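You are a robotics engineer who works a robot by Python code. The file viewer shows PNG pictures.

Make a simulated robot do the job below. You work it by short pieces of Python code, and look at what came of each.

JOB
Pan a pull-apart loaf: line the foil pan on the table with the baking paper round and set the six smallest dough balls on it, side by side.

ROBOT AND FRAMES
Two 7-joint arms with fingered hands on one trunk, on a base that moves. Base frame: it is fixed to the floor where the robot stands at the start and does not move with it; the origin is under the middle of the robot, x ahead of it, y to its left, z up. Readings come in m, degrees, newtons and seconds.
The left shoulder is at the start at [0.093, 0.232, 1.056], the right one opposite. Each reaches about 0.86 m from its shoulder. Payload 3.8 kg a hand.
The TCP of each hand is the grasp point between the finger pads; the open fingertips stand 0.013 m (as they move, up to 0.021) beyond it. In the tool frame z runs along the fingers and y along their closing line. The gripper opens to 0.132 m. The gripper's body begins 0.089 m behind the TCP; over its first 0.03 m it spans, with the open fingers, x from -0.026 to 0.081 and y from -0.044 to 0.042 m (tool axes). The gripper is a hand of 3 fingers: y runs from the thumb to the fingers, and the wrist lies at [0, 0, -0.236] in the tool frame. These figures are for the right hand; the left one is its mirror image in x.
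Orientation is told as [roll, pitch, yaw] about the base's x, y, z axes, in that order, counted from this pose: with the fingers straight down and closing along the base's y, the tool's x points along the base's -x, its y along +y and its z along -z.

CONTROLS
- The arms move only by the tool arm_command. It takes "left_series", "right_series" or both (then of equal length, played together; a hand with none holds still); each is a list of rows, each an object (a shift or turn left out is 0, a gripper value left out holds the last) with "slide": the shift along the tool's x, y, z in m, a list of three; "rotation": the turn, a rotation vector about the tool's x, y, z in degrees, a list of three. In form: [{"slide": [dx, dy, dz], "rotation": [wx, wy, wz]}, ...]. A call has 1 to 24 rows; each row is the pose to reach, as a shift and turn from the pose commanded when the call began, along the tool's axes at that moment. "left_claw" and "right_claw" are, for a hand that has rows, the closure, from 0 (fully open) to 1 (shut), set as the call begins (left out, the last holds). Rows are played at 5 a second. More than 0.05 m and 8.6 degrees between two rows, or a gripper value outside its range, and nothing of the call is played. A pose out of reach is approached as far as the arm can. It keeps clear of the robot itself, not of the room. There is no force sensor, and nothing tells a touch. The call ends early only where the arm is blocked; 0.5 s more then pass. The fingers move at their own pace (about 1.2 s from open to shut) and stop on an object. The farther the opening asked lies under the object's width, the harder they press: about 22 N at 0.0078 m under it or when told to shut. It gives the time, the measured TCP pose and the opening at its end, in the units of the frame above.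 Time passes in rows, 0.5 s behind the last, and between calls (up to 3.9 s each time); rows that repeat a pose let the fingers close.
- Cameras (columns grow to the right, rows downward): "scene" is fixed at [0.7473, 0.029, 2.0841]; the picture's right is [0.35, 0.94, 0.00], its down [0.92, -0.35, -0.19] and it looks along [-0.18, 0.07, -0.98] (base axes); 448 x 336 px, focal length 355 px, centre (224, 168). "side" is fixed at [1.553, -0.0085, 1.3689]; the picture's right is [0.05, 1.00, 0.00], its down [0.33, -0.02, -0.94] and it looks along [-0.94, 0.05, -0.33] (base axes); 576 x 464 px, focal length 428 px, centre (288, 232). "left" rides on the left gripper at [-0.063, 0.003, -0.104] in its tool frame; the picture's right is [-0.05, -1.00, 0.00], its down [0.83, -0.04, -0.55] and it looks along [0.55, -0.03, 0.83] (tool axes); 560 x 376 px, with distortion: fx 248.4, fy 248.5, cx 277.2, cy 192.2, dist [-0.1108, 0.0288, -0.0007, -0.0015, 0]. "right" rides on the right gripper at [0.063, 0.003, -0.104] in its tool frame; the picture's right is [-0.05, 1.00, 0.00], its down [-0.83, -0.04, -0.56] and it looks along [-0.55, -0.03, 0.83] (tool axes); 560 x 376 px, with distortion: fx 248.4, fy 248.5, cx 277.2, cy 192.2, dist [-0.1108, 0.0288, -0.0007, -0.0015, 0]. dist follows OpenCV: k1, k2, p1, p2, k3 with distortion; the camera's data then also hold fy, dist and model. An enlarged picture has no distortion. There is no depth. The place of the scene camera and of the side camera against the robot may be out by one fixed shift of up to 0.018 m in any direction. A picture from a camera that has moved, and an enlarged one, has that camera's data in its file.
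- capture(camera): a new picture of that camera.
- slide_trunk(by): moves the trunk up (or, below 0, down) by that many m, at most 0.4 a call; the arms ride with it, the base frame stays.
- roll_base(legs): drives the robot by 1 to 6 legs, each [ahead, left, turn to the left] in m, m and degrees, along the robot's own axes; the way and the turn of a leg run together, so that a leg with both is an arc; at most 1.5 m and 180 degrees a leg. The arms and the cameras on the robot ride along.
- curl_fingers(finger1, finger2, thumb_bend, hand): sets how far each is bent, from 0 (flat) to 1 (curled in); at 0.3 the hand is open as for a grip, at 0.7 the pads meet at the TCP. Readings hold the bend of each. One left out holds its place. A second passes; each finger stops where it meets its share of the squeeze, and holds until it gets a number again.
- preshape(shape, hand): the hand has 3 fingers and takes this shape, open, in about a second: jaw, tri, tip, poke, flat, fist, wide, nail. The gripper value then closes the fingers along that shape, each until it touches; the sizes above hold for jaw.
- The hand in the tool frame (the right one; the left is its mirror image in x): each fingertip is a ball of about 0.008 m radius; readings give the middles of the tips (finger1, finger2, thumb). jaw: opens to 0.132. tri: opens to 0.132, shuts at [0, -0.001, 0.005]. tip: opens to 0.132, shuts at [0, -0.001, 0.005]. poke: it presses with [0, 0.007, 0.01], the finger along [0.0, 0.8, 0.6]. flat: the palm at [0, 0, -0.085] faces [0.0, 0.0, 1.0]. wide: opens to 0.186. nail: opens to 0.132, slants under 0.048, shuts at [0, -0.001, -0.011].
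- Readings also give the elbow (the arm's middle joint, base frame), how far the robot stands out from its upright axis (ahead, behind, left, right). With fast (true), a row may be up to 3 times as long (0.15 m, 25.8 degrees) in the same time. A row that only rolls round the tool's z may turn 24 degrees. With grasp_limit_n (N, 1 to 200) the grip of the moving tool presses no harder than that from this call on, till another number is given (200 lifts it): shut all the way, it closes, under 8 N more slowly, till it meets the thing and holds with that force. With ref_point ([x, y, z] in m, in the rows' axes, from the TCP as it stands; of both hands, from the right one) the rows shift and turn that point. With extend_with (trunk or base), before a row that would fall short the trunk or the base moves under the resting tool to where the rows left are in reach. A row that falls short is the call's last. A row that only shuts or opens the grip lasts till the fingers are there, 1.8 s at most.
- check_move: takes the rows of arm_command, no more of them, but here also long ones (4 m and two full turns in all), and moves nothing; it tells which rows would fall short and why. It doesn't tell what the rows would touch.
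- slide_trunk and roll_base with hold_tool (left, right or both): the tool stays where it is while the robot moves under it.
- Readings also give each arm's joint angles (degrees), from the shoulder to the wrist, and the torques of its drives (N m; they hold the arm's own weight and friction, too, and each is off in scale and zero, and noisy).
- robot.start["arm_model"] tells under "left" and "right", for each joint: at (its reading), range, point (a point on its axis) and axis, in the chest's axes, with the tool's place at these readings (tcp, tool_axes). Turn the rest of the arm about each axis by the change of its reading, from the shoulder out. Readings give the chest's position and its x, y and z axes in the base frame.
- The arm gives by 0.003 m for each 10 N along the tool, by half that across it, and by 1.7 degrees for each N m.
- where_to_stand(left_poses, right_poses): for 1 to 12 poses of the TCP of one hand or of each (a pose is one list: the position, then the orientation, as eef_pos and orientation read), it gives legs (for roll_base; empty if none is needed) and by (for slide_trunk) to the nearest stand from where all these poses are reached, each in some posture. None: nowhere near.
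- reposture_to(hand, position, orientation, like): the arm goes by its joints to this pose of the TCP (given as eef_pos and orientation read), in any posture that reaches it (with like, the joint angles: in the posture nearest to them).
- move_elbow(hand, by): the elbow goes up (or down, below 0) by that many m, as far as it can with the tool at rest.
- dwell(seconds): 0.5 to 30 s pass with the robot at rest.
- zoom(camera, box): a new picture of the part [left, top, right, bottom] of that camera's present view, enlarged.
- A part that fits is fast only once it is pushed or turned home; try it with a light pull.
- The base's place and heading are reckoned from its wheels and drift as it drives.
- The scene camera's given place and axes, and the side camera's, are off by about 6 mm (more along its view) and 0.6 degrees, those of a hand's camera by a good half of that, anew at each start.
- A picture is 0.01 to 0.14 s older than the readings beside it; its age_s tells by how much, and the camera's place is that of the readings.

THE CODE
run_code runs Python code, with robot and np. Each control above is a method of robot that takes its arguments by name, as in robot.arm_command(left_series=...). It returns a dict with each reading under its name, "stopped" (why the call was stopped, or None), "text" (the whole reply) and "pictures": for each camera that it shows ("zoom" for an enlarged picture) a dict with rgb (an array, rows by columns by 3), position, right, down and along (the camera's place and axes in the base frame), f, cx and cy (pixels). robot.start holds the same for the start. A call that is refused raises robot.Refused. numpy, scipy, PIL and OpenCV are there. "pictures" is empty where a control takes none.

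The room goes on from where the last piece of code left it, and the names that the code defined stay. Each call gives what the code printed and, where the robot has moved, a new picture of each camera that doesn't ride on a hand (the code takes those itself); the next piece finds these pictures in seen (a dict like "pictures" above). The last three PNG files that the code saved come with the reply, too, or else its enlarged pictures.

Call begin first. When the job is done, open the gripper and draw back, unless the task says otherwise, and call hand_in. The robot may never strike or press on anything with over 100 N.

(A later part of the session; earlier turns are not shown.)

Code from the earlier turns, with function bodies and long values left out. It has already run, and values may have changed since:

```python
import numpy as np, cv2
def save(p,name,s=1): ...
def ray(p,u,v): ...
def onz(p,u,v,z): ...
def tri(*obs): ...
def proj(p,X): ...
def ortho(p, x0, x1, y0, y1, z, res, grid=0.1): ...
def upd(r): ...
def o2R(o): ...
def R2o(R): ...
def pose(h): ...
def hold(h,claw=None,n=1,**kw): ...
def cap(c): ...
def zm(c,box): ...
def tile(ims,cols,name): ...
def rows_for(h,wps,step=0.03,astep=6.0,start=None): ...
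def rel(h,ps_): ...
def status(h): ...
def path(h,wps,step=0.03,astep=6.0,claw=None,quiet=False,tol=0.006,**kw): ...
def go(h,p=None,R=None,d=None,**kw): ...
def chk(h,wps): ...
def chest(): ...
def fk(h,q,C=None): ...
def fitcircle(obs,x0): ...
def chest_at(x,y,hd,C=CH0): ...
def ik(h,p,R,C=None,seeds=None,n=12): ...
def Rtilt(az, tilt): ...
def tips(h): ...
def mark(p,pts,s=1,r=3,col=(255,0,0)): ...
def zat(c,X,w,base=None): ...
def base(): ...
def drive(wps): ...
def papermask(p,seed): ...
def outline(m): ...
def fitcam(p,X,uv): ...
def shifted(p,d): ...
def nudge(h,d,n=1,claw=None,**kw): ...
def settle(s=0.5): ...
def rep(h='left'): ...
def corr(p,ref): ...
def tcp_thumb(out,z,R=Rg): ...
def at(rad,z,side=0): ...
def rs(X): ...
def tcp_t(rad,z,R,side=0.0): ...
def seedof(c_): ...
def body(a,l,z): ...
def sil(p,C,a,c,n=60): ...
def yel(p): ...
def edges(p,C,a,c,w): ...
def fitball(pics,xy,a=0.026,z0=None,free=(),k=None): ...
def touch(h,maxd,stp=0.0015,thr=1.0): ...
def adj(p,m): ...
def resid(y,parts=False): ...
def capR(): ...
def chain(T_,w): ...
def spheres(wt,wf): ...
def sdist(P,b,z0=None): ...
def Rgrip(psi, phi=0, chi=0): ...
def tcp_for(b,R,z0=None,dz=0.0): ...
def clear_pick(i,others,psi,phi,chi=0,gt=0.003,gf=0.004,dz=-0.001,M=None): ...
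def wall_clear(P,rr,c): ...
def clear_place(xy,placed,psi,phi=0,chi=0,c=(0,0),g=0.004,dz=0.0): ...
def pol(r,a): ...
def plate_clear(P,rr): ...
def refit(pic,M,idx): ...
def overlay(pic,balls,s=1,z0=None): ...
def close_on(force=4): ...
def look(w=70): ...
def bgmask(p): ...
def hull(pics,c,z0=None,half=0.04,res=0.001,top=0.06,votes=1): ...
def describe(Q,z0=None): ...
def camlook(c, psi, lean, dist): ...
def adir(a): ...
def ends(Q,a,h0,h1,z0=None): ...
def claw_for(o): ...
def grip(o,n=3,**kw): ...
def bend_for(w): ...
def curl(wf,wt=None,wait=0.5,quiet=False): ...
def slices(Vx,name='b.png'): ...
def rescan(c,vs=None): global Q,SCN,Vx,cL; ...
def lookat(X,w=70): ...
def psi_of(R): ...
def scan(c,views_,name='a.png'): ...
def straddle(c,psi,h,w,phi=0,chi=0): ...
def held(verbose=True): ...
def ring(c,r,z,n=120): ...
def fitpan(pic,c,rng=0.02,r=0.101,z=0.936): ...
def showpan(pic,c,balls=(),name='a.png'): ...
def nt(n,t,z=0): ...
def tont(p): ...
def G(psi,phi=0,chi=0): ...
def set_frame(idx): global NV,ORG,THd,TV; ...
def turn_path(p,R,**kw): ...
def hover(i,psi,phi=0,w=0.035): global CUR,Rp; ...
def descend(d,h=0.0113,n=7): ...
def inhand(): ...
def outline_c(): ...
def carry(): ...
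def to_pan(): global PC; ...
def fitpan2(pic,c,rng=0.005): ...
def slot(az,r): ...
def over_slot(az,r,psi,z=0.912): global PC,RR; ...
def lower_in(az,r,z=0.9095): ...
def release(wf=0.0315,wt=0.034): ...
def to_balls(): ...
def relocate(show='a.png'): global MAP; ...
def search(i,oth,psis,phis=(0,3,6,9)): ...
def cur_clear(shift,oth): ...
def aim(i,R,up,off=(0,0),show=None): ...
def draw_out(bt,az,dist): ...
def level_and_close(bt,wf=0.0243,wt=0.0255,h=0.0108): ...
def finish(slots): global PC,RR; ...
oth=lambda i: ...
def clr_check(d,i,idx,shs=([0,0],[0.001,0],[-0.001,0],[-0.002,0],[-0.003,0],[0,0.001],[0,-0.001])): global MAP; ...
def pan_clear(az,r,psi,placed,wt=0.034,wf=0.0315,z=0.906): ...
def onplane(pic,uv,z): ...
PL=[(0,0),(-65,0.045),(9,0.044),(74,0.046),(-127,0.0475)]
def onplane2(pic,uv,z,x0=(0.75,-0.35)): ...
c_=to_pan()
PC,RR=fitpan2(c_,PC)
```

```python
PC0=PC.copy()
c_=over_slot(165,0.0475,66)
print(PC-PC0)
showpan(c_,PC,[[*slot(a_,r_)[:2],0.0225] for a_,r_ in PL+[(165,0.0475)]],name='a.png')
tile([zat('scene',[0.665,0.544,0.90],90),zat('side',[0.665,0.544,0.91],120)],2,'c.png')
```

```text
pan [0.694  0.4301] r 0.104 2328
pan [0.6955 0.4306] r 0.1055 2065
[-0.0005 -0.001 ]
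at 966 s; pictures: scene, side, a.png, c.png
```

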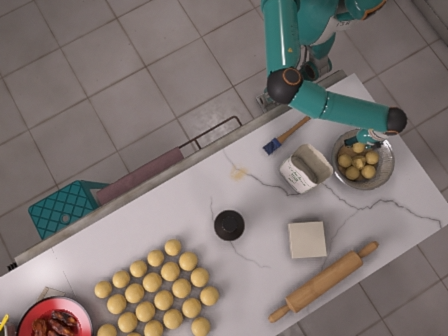

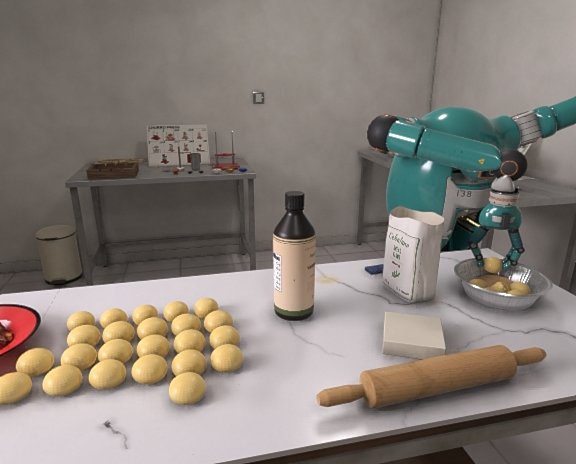

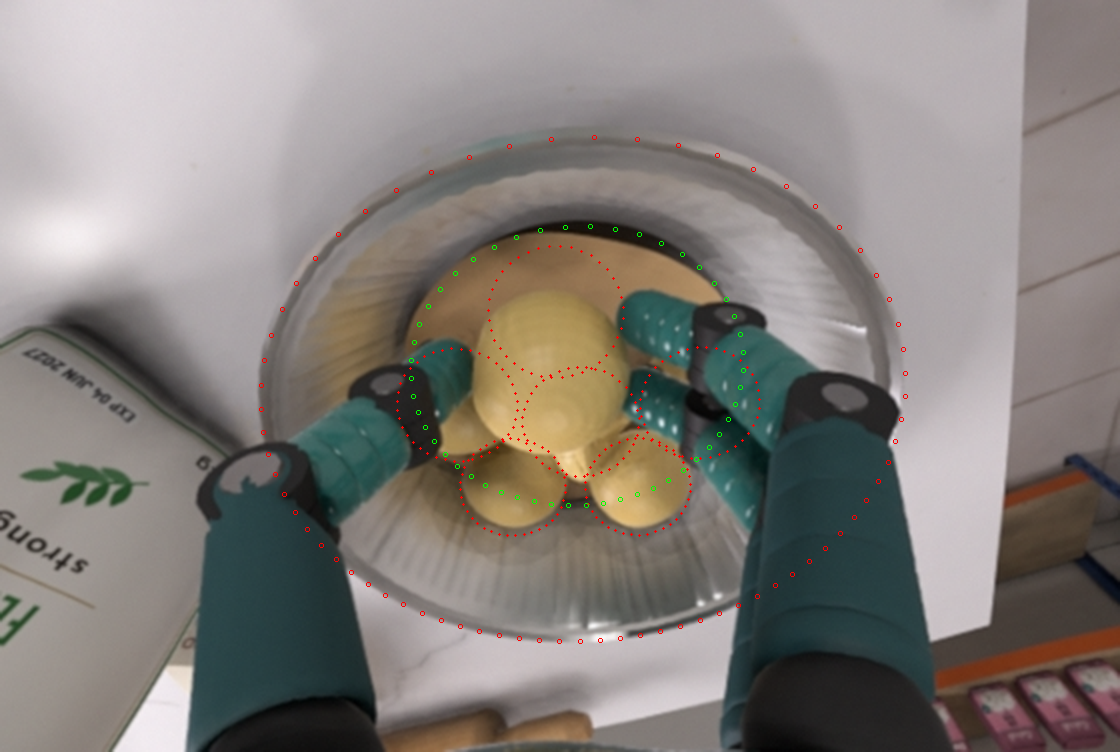

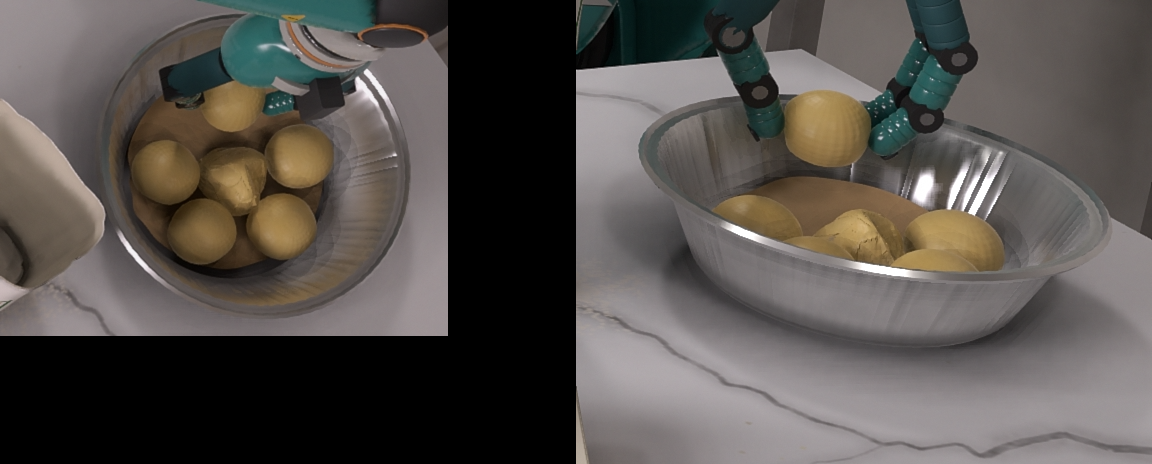

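```python
c_=lower_in(165,0.0478,z=0.914)
tile([zat('scene',[0.665,0.544,0.90],90),zat('side',[0.665,0.544,0.91],120)],2,'c.png')
```

```text
[0.6475, 0.4475, 0.9146] [0.4, 0.2, -23.5] tipz [0.91   0.9093 0.9103] [[0.0114, 0.0253, 0.0048], [-0.012, 0.0248, 0.0054], [0.0006, -0.0278, 0.0041]] [16.31, 4.9, 6.27, -0.39, 0.2, -0.03, -0.03]
at 969 s; pictures: scene, side, b.png, c.png
```

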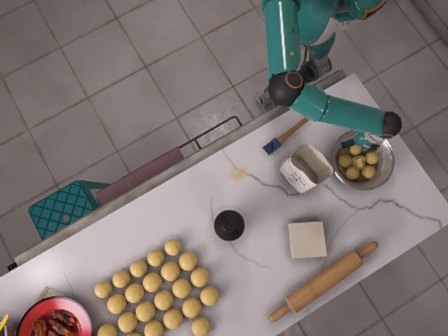

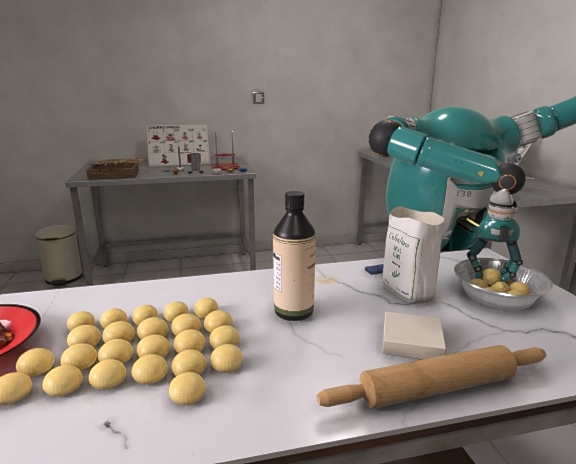

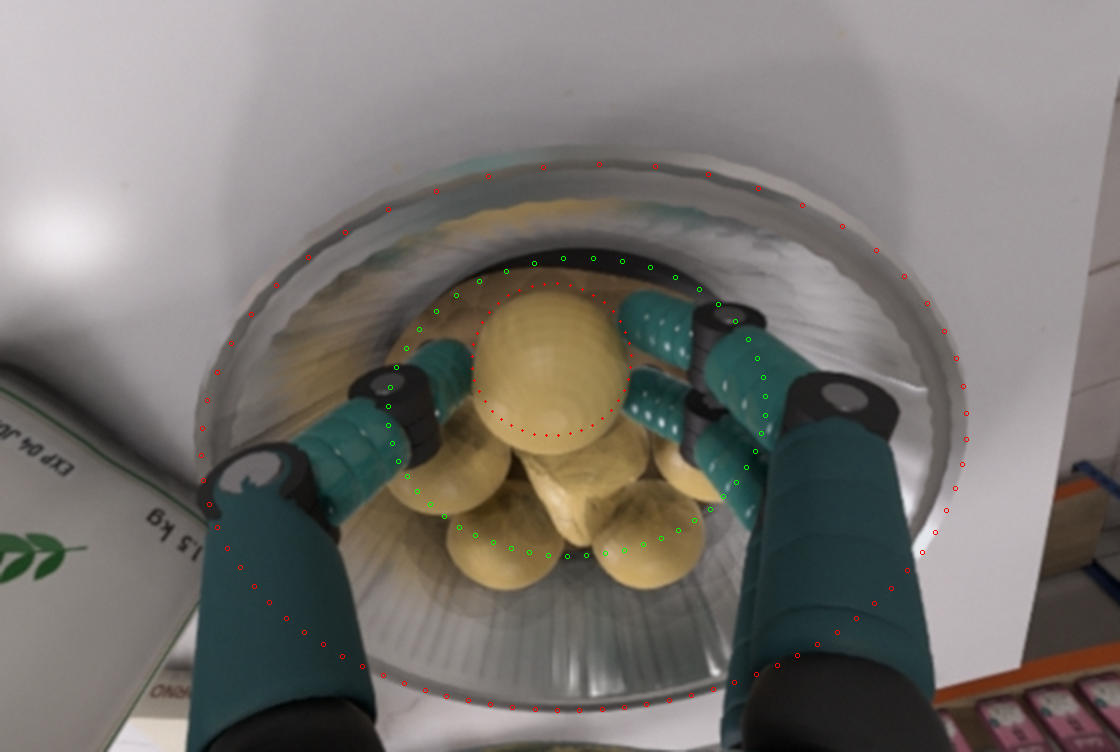

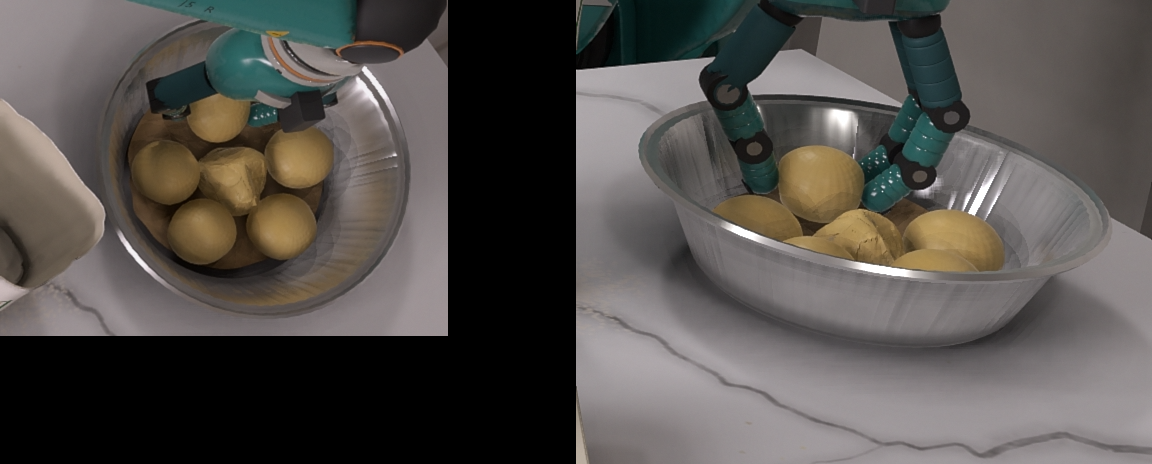

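```python
nudge('right',[0,0,0.9063-pose('right')[0][2]]+adir(165)*0.0005,n=6);settle();rep('right')
c_=capR();showpan(c_,PC,[],name='b.png')
tile([zat('scene',[0.665,0.544,0.90],90),zat('side',[0.665,0.544,0.91],120)],2,'c.png')
```

```text
[0.6463, 0.4466, 0.906] [0.4, 0.2, -23.5] tipz [0.9014 0.9007 0.9017] [[0.0114, 0.0253, 0.0048], [-0.012, 0.0248, 0.0054], [0.0006, -0.0278, 0.0041]] [16.49, 4.46, 6.1, -0.48, 0.17, -0.02, -0.05]
at 971 s; pictures: scene, side, b.png, c.png
```

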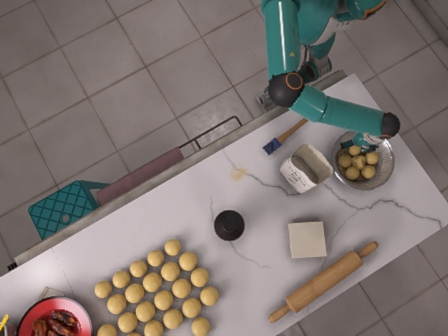

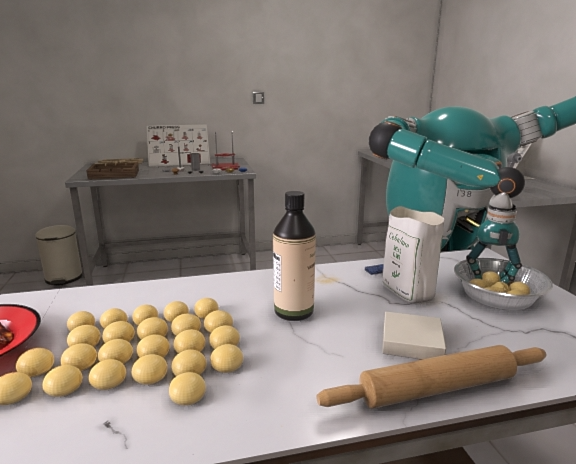

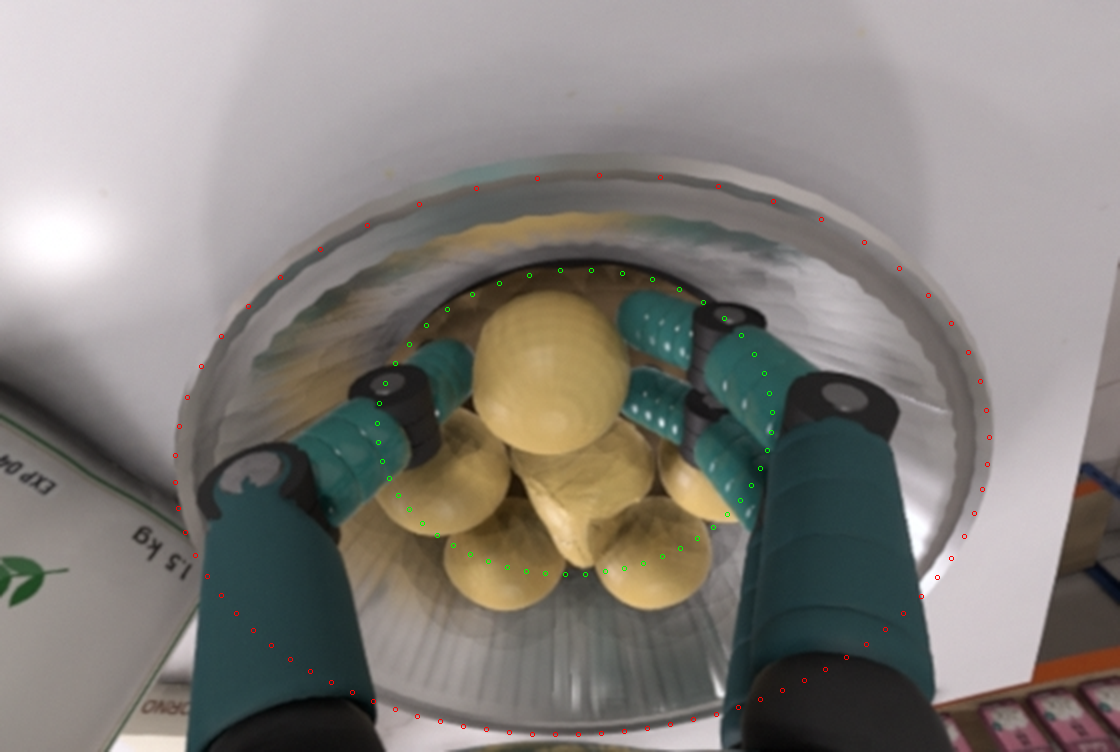

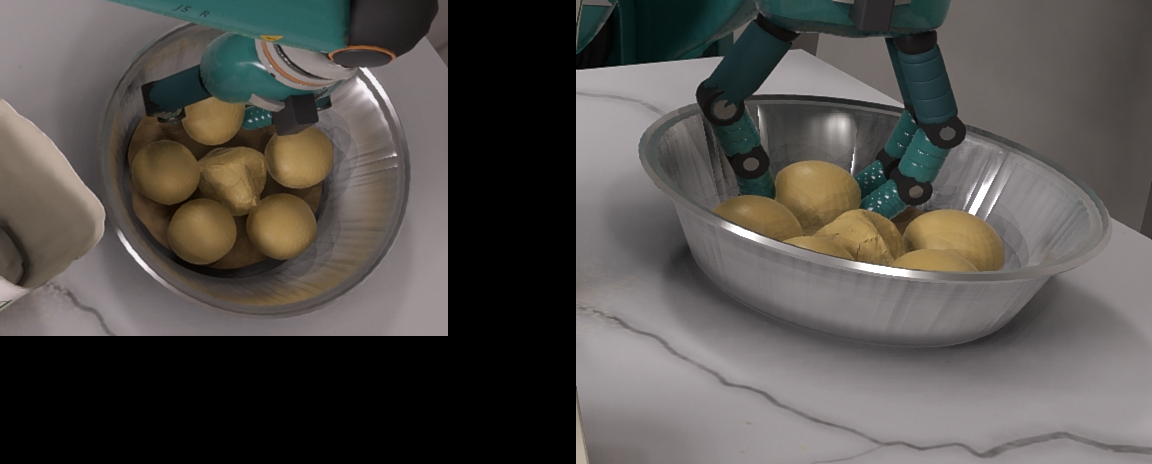

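```python
nudge('right',[0,0,-0.0007],n=1);settle()
a=release(wf=0.0303,wt=0.033)
b=capR()
tile([a,b],2,'a.png')
c_=finish(PL+[(165,0.0475)])
tile([zat('scene',[0.665,0.544,0.90],90),zat('side',[0.665,0.544,0.91],120)],2,'b.png')
```

```text
asked 0.028 0.03 opening 0.0442 [[0.0126, 0.028, 0.0056], [-0.0121, 0.027, 0.0057], [0.0005, -0.0297, 0.0038]] [0.58, 0.58, 0.57]
asked 0.0303 0.033 opening 0.0503 [[0.0118, 0.031, 0.0054], [-0.0114, 0.0313, 0.0052], [0.0, -0.0344, 0.0041]] [0.56, 0.56, 0.55]
pan [0.6955 0.4311] r 0.104 2046
at 981 s; pictures: scene, side, a.png, c.png, b.png
```

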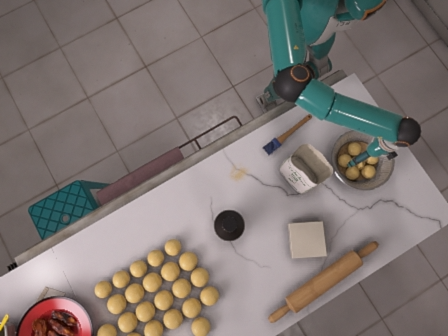

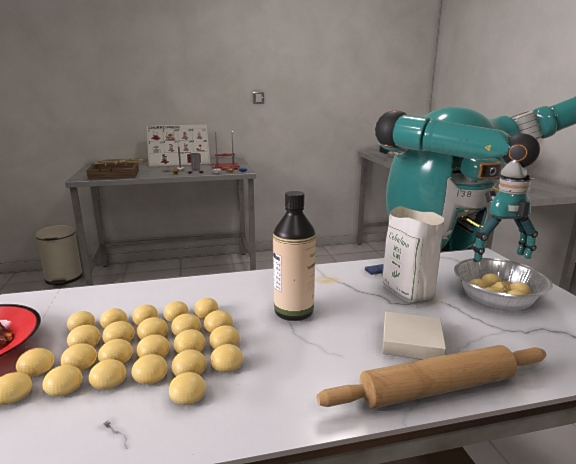

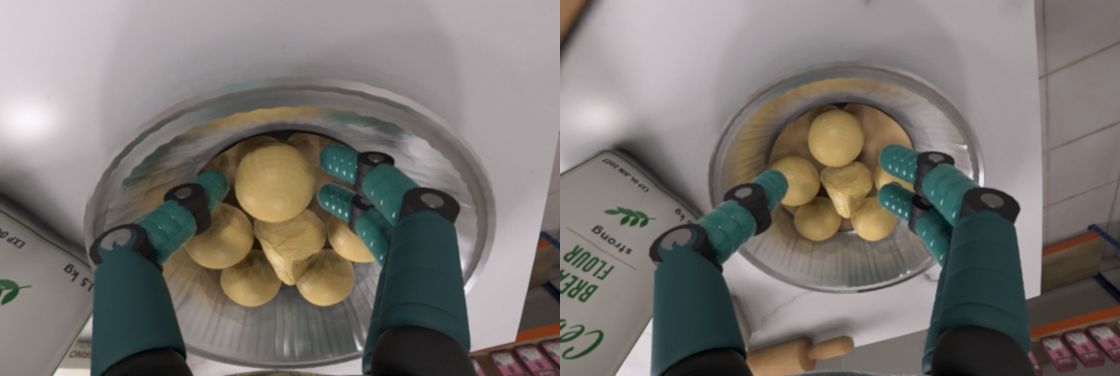

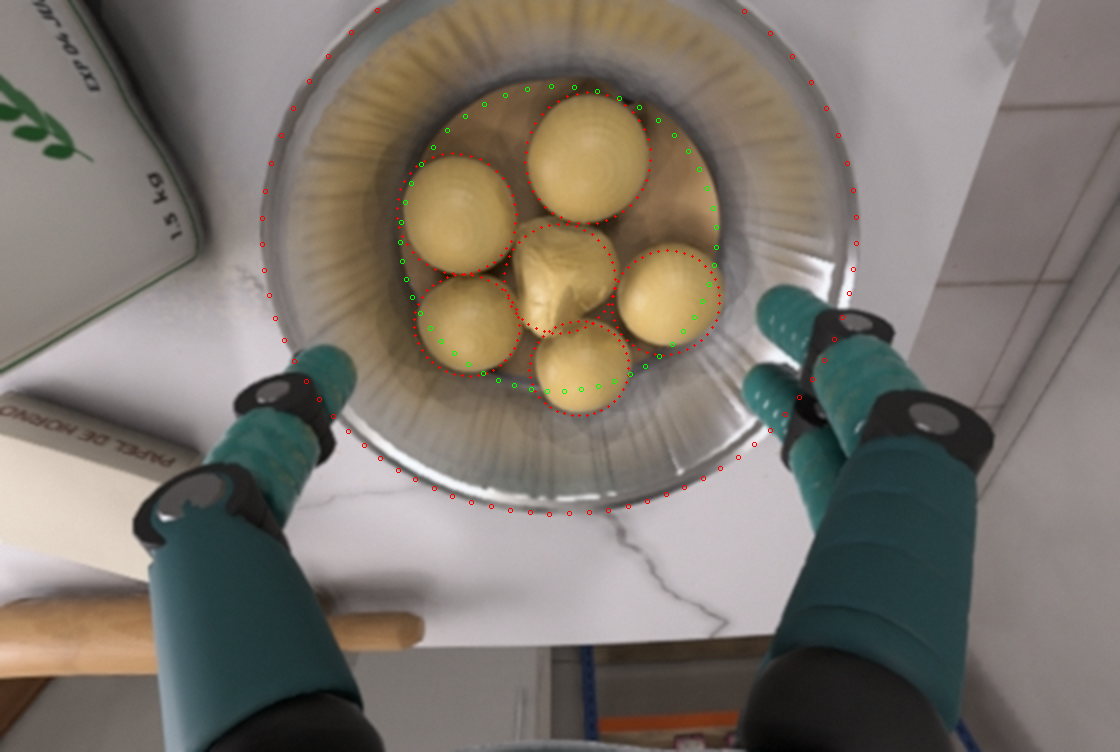

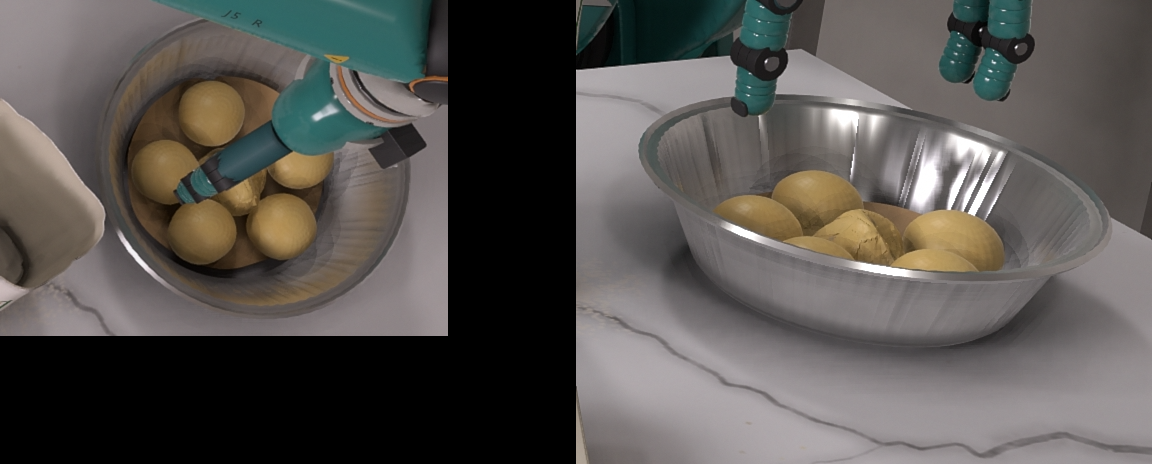

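```python
z1=zm('right',[170,20,400,225])
path('right',[(body(0.44,-0.12,1.08),Rgrip(90+base()[2]))],claw=0.0,step=0.02,quiet=True);settle(3.0);rep('right')
tile([z1,zat('scene',[0.665,0.544,0.90],90),zat('side',[0.665,0.544,0.91],120)],2,'a.png')
s1=cap('scene');d1=cap('side')
from PIL import Image
def diffim(a,b):
    a=a['rgb'].astype(float);b=b['rgb'].astype(float);b*=a.mean()/b.mean()
    return np.clip(np.abs(a-b)*3,0,255).astype(np.uint8)
st=robot.start['pictures']
Image.fromarray(np.hstack([st['scene']['rgb'],s1['rgb'],diffim(st['scene'],s1)])).save('b.png')
Image.fromarray(np.hstack([st['side']['rgb'],d1['rgb'],diffim(st['side'],d1)])).save('c.png')
```

```text
[0.5786, 0.5198, 1.0798] [-0.5, -0.1, -0.7] tipz [1.0746 1.0746 1.0773] [[0.0108, 0.0735, 0.0045], [-0.0116, 0.0739, 0.0046], [-0.0002, -0.075, 0.0032]] [14.97, 3.46, 5.96, -1.4, 0.16, -0.02, -0.05]
at 987 s; pictures: scene, side, a.png, b.png, c.png
```

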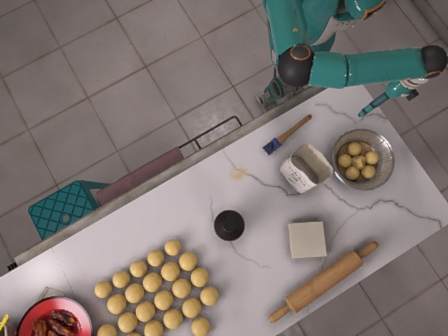

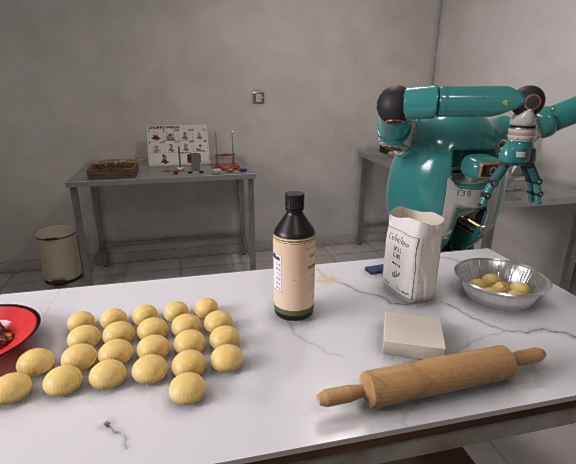

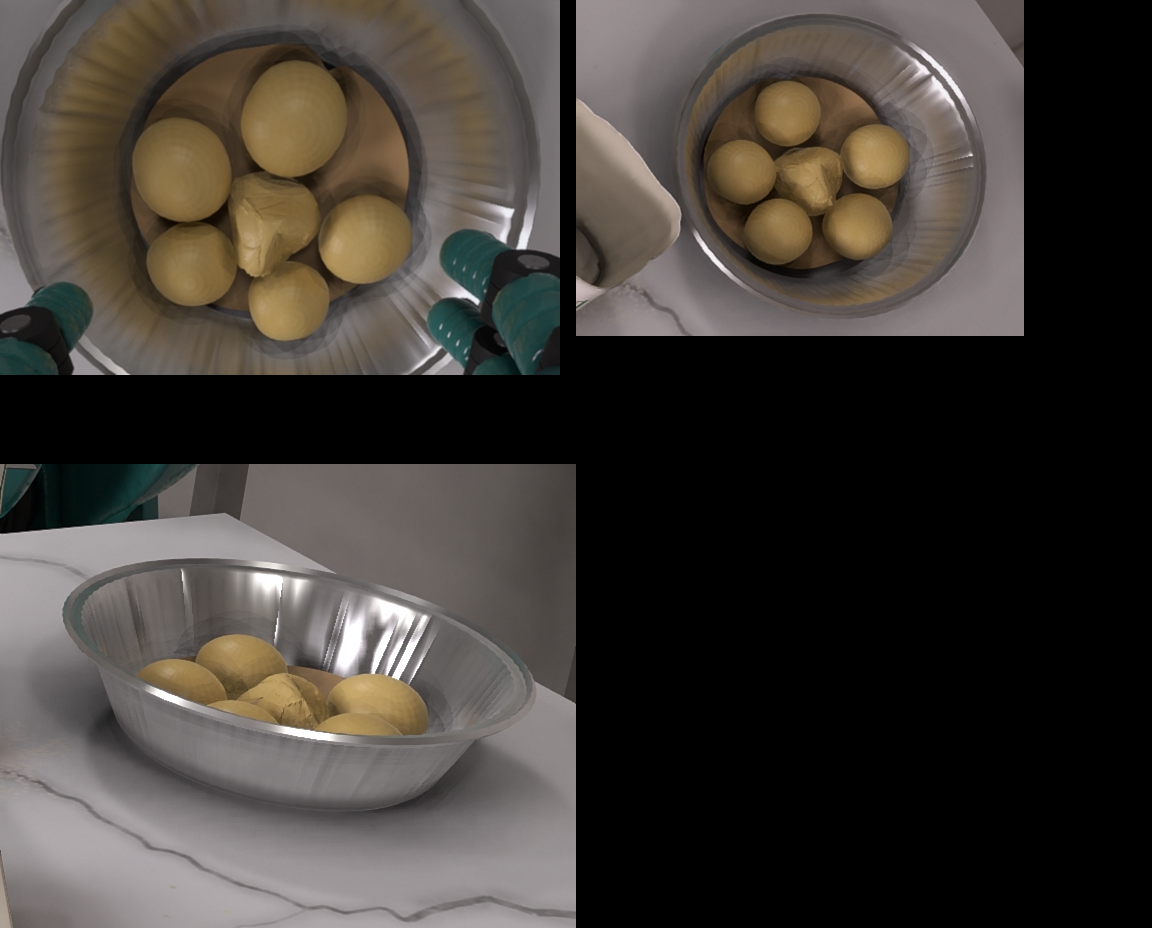

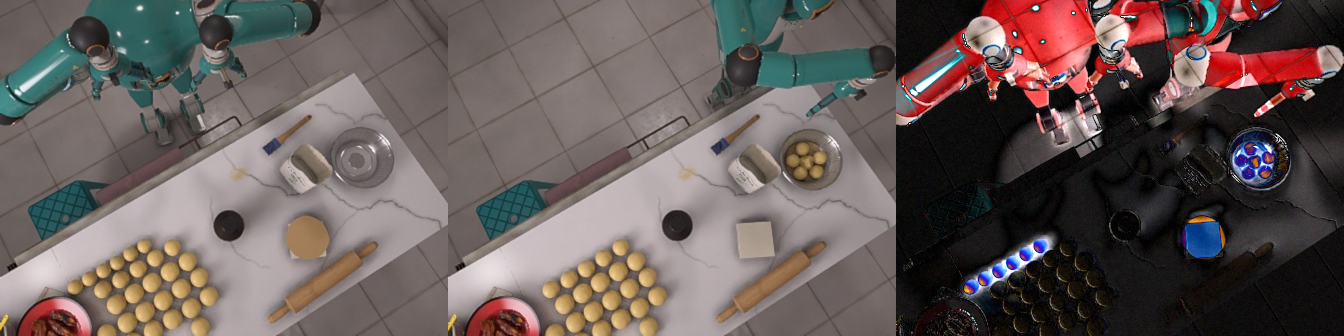

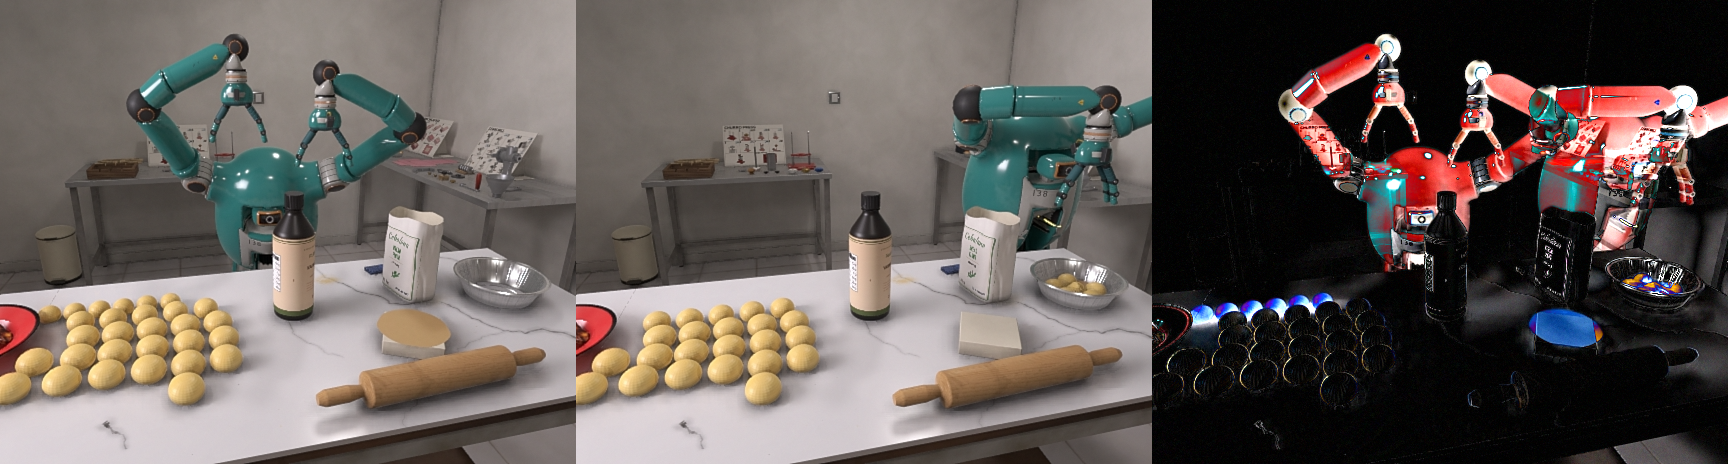

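```python
b=tont(base());drive([(0.10,b[1]-0.03,None)]);settle(3.0);rep('right')
tile([zat('scene',[0.665,0.544,0.90],75),zat('side',[0.665,0.544,0.91],120)],2,'a.png')
```

```text
base [ 0.0372  0.6174 -1.    ] [0.097 0.593] t 988.4
[0.4749, 0.4899, 1.0791] [-0.5, 0.1, -0.8] tipz [1.074  1.0738 1.0766] [[0.0108, 0.0735, 0.0045], [-0.0116, 0.0739, 0.0046], [-0.0002, -0.075, 0.0032]] [14.71, 3.45, 6.01, -1.42, 0.19, -0.01, -0.03]
at 991 s; pictures: scene, side, a.png
```

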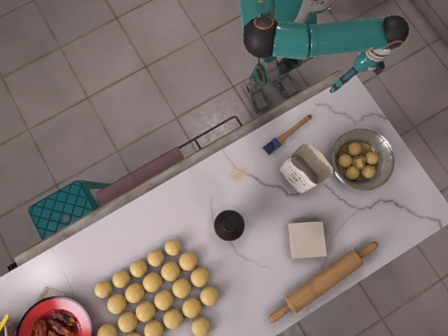

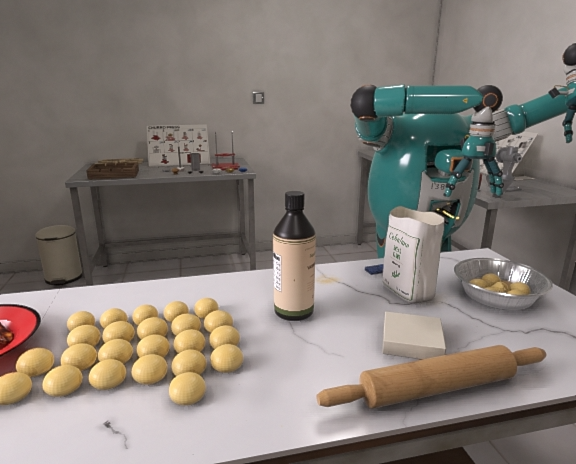

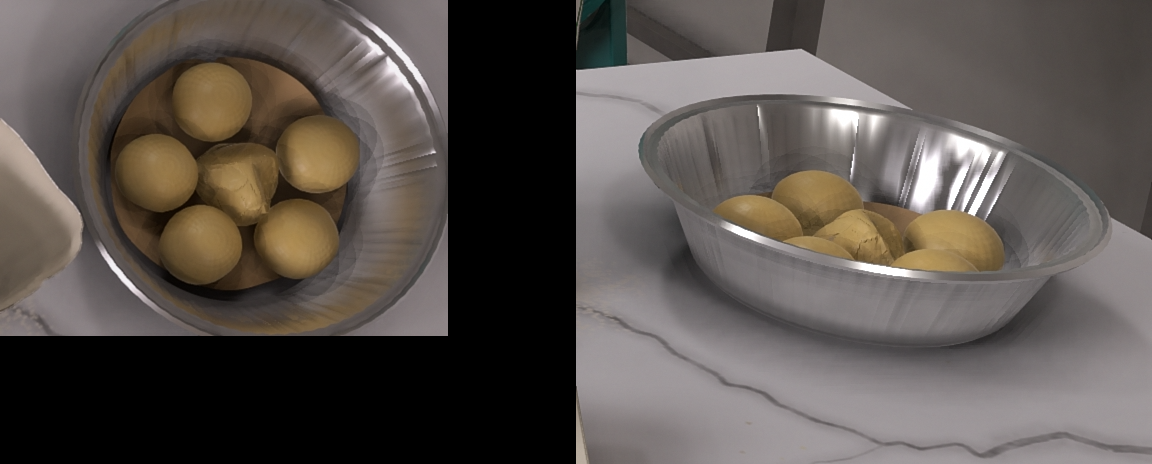

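Request:
hand_in()

```text
Handed in.
```

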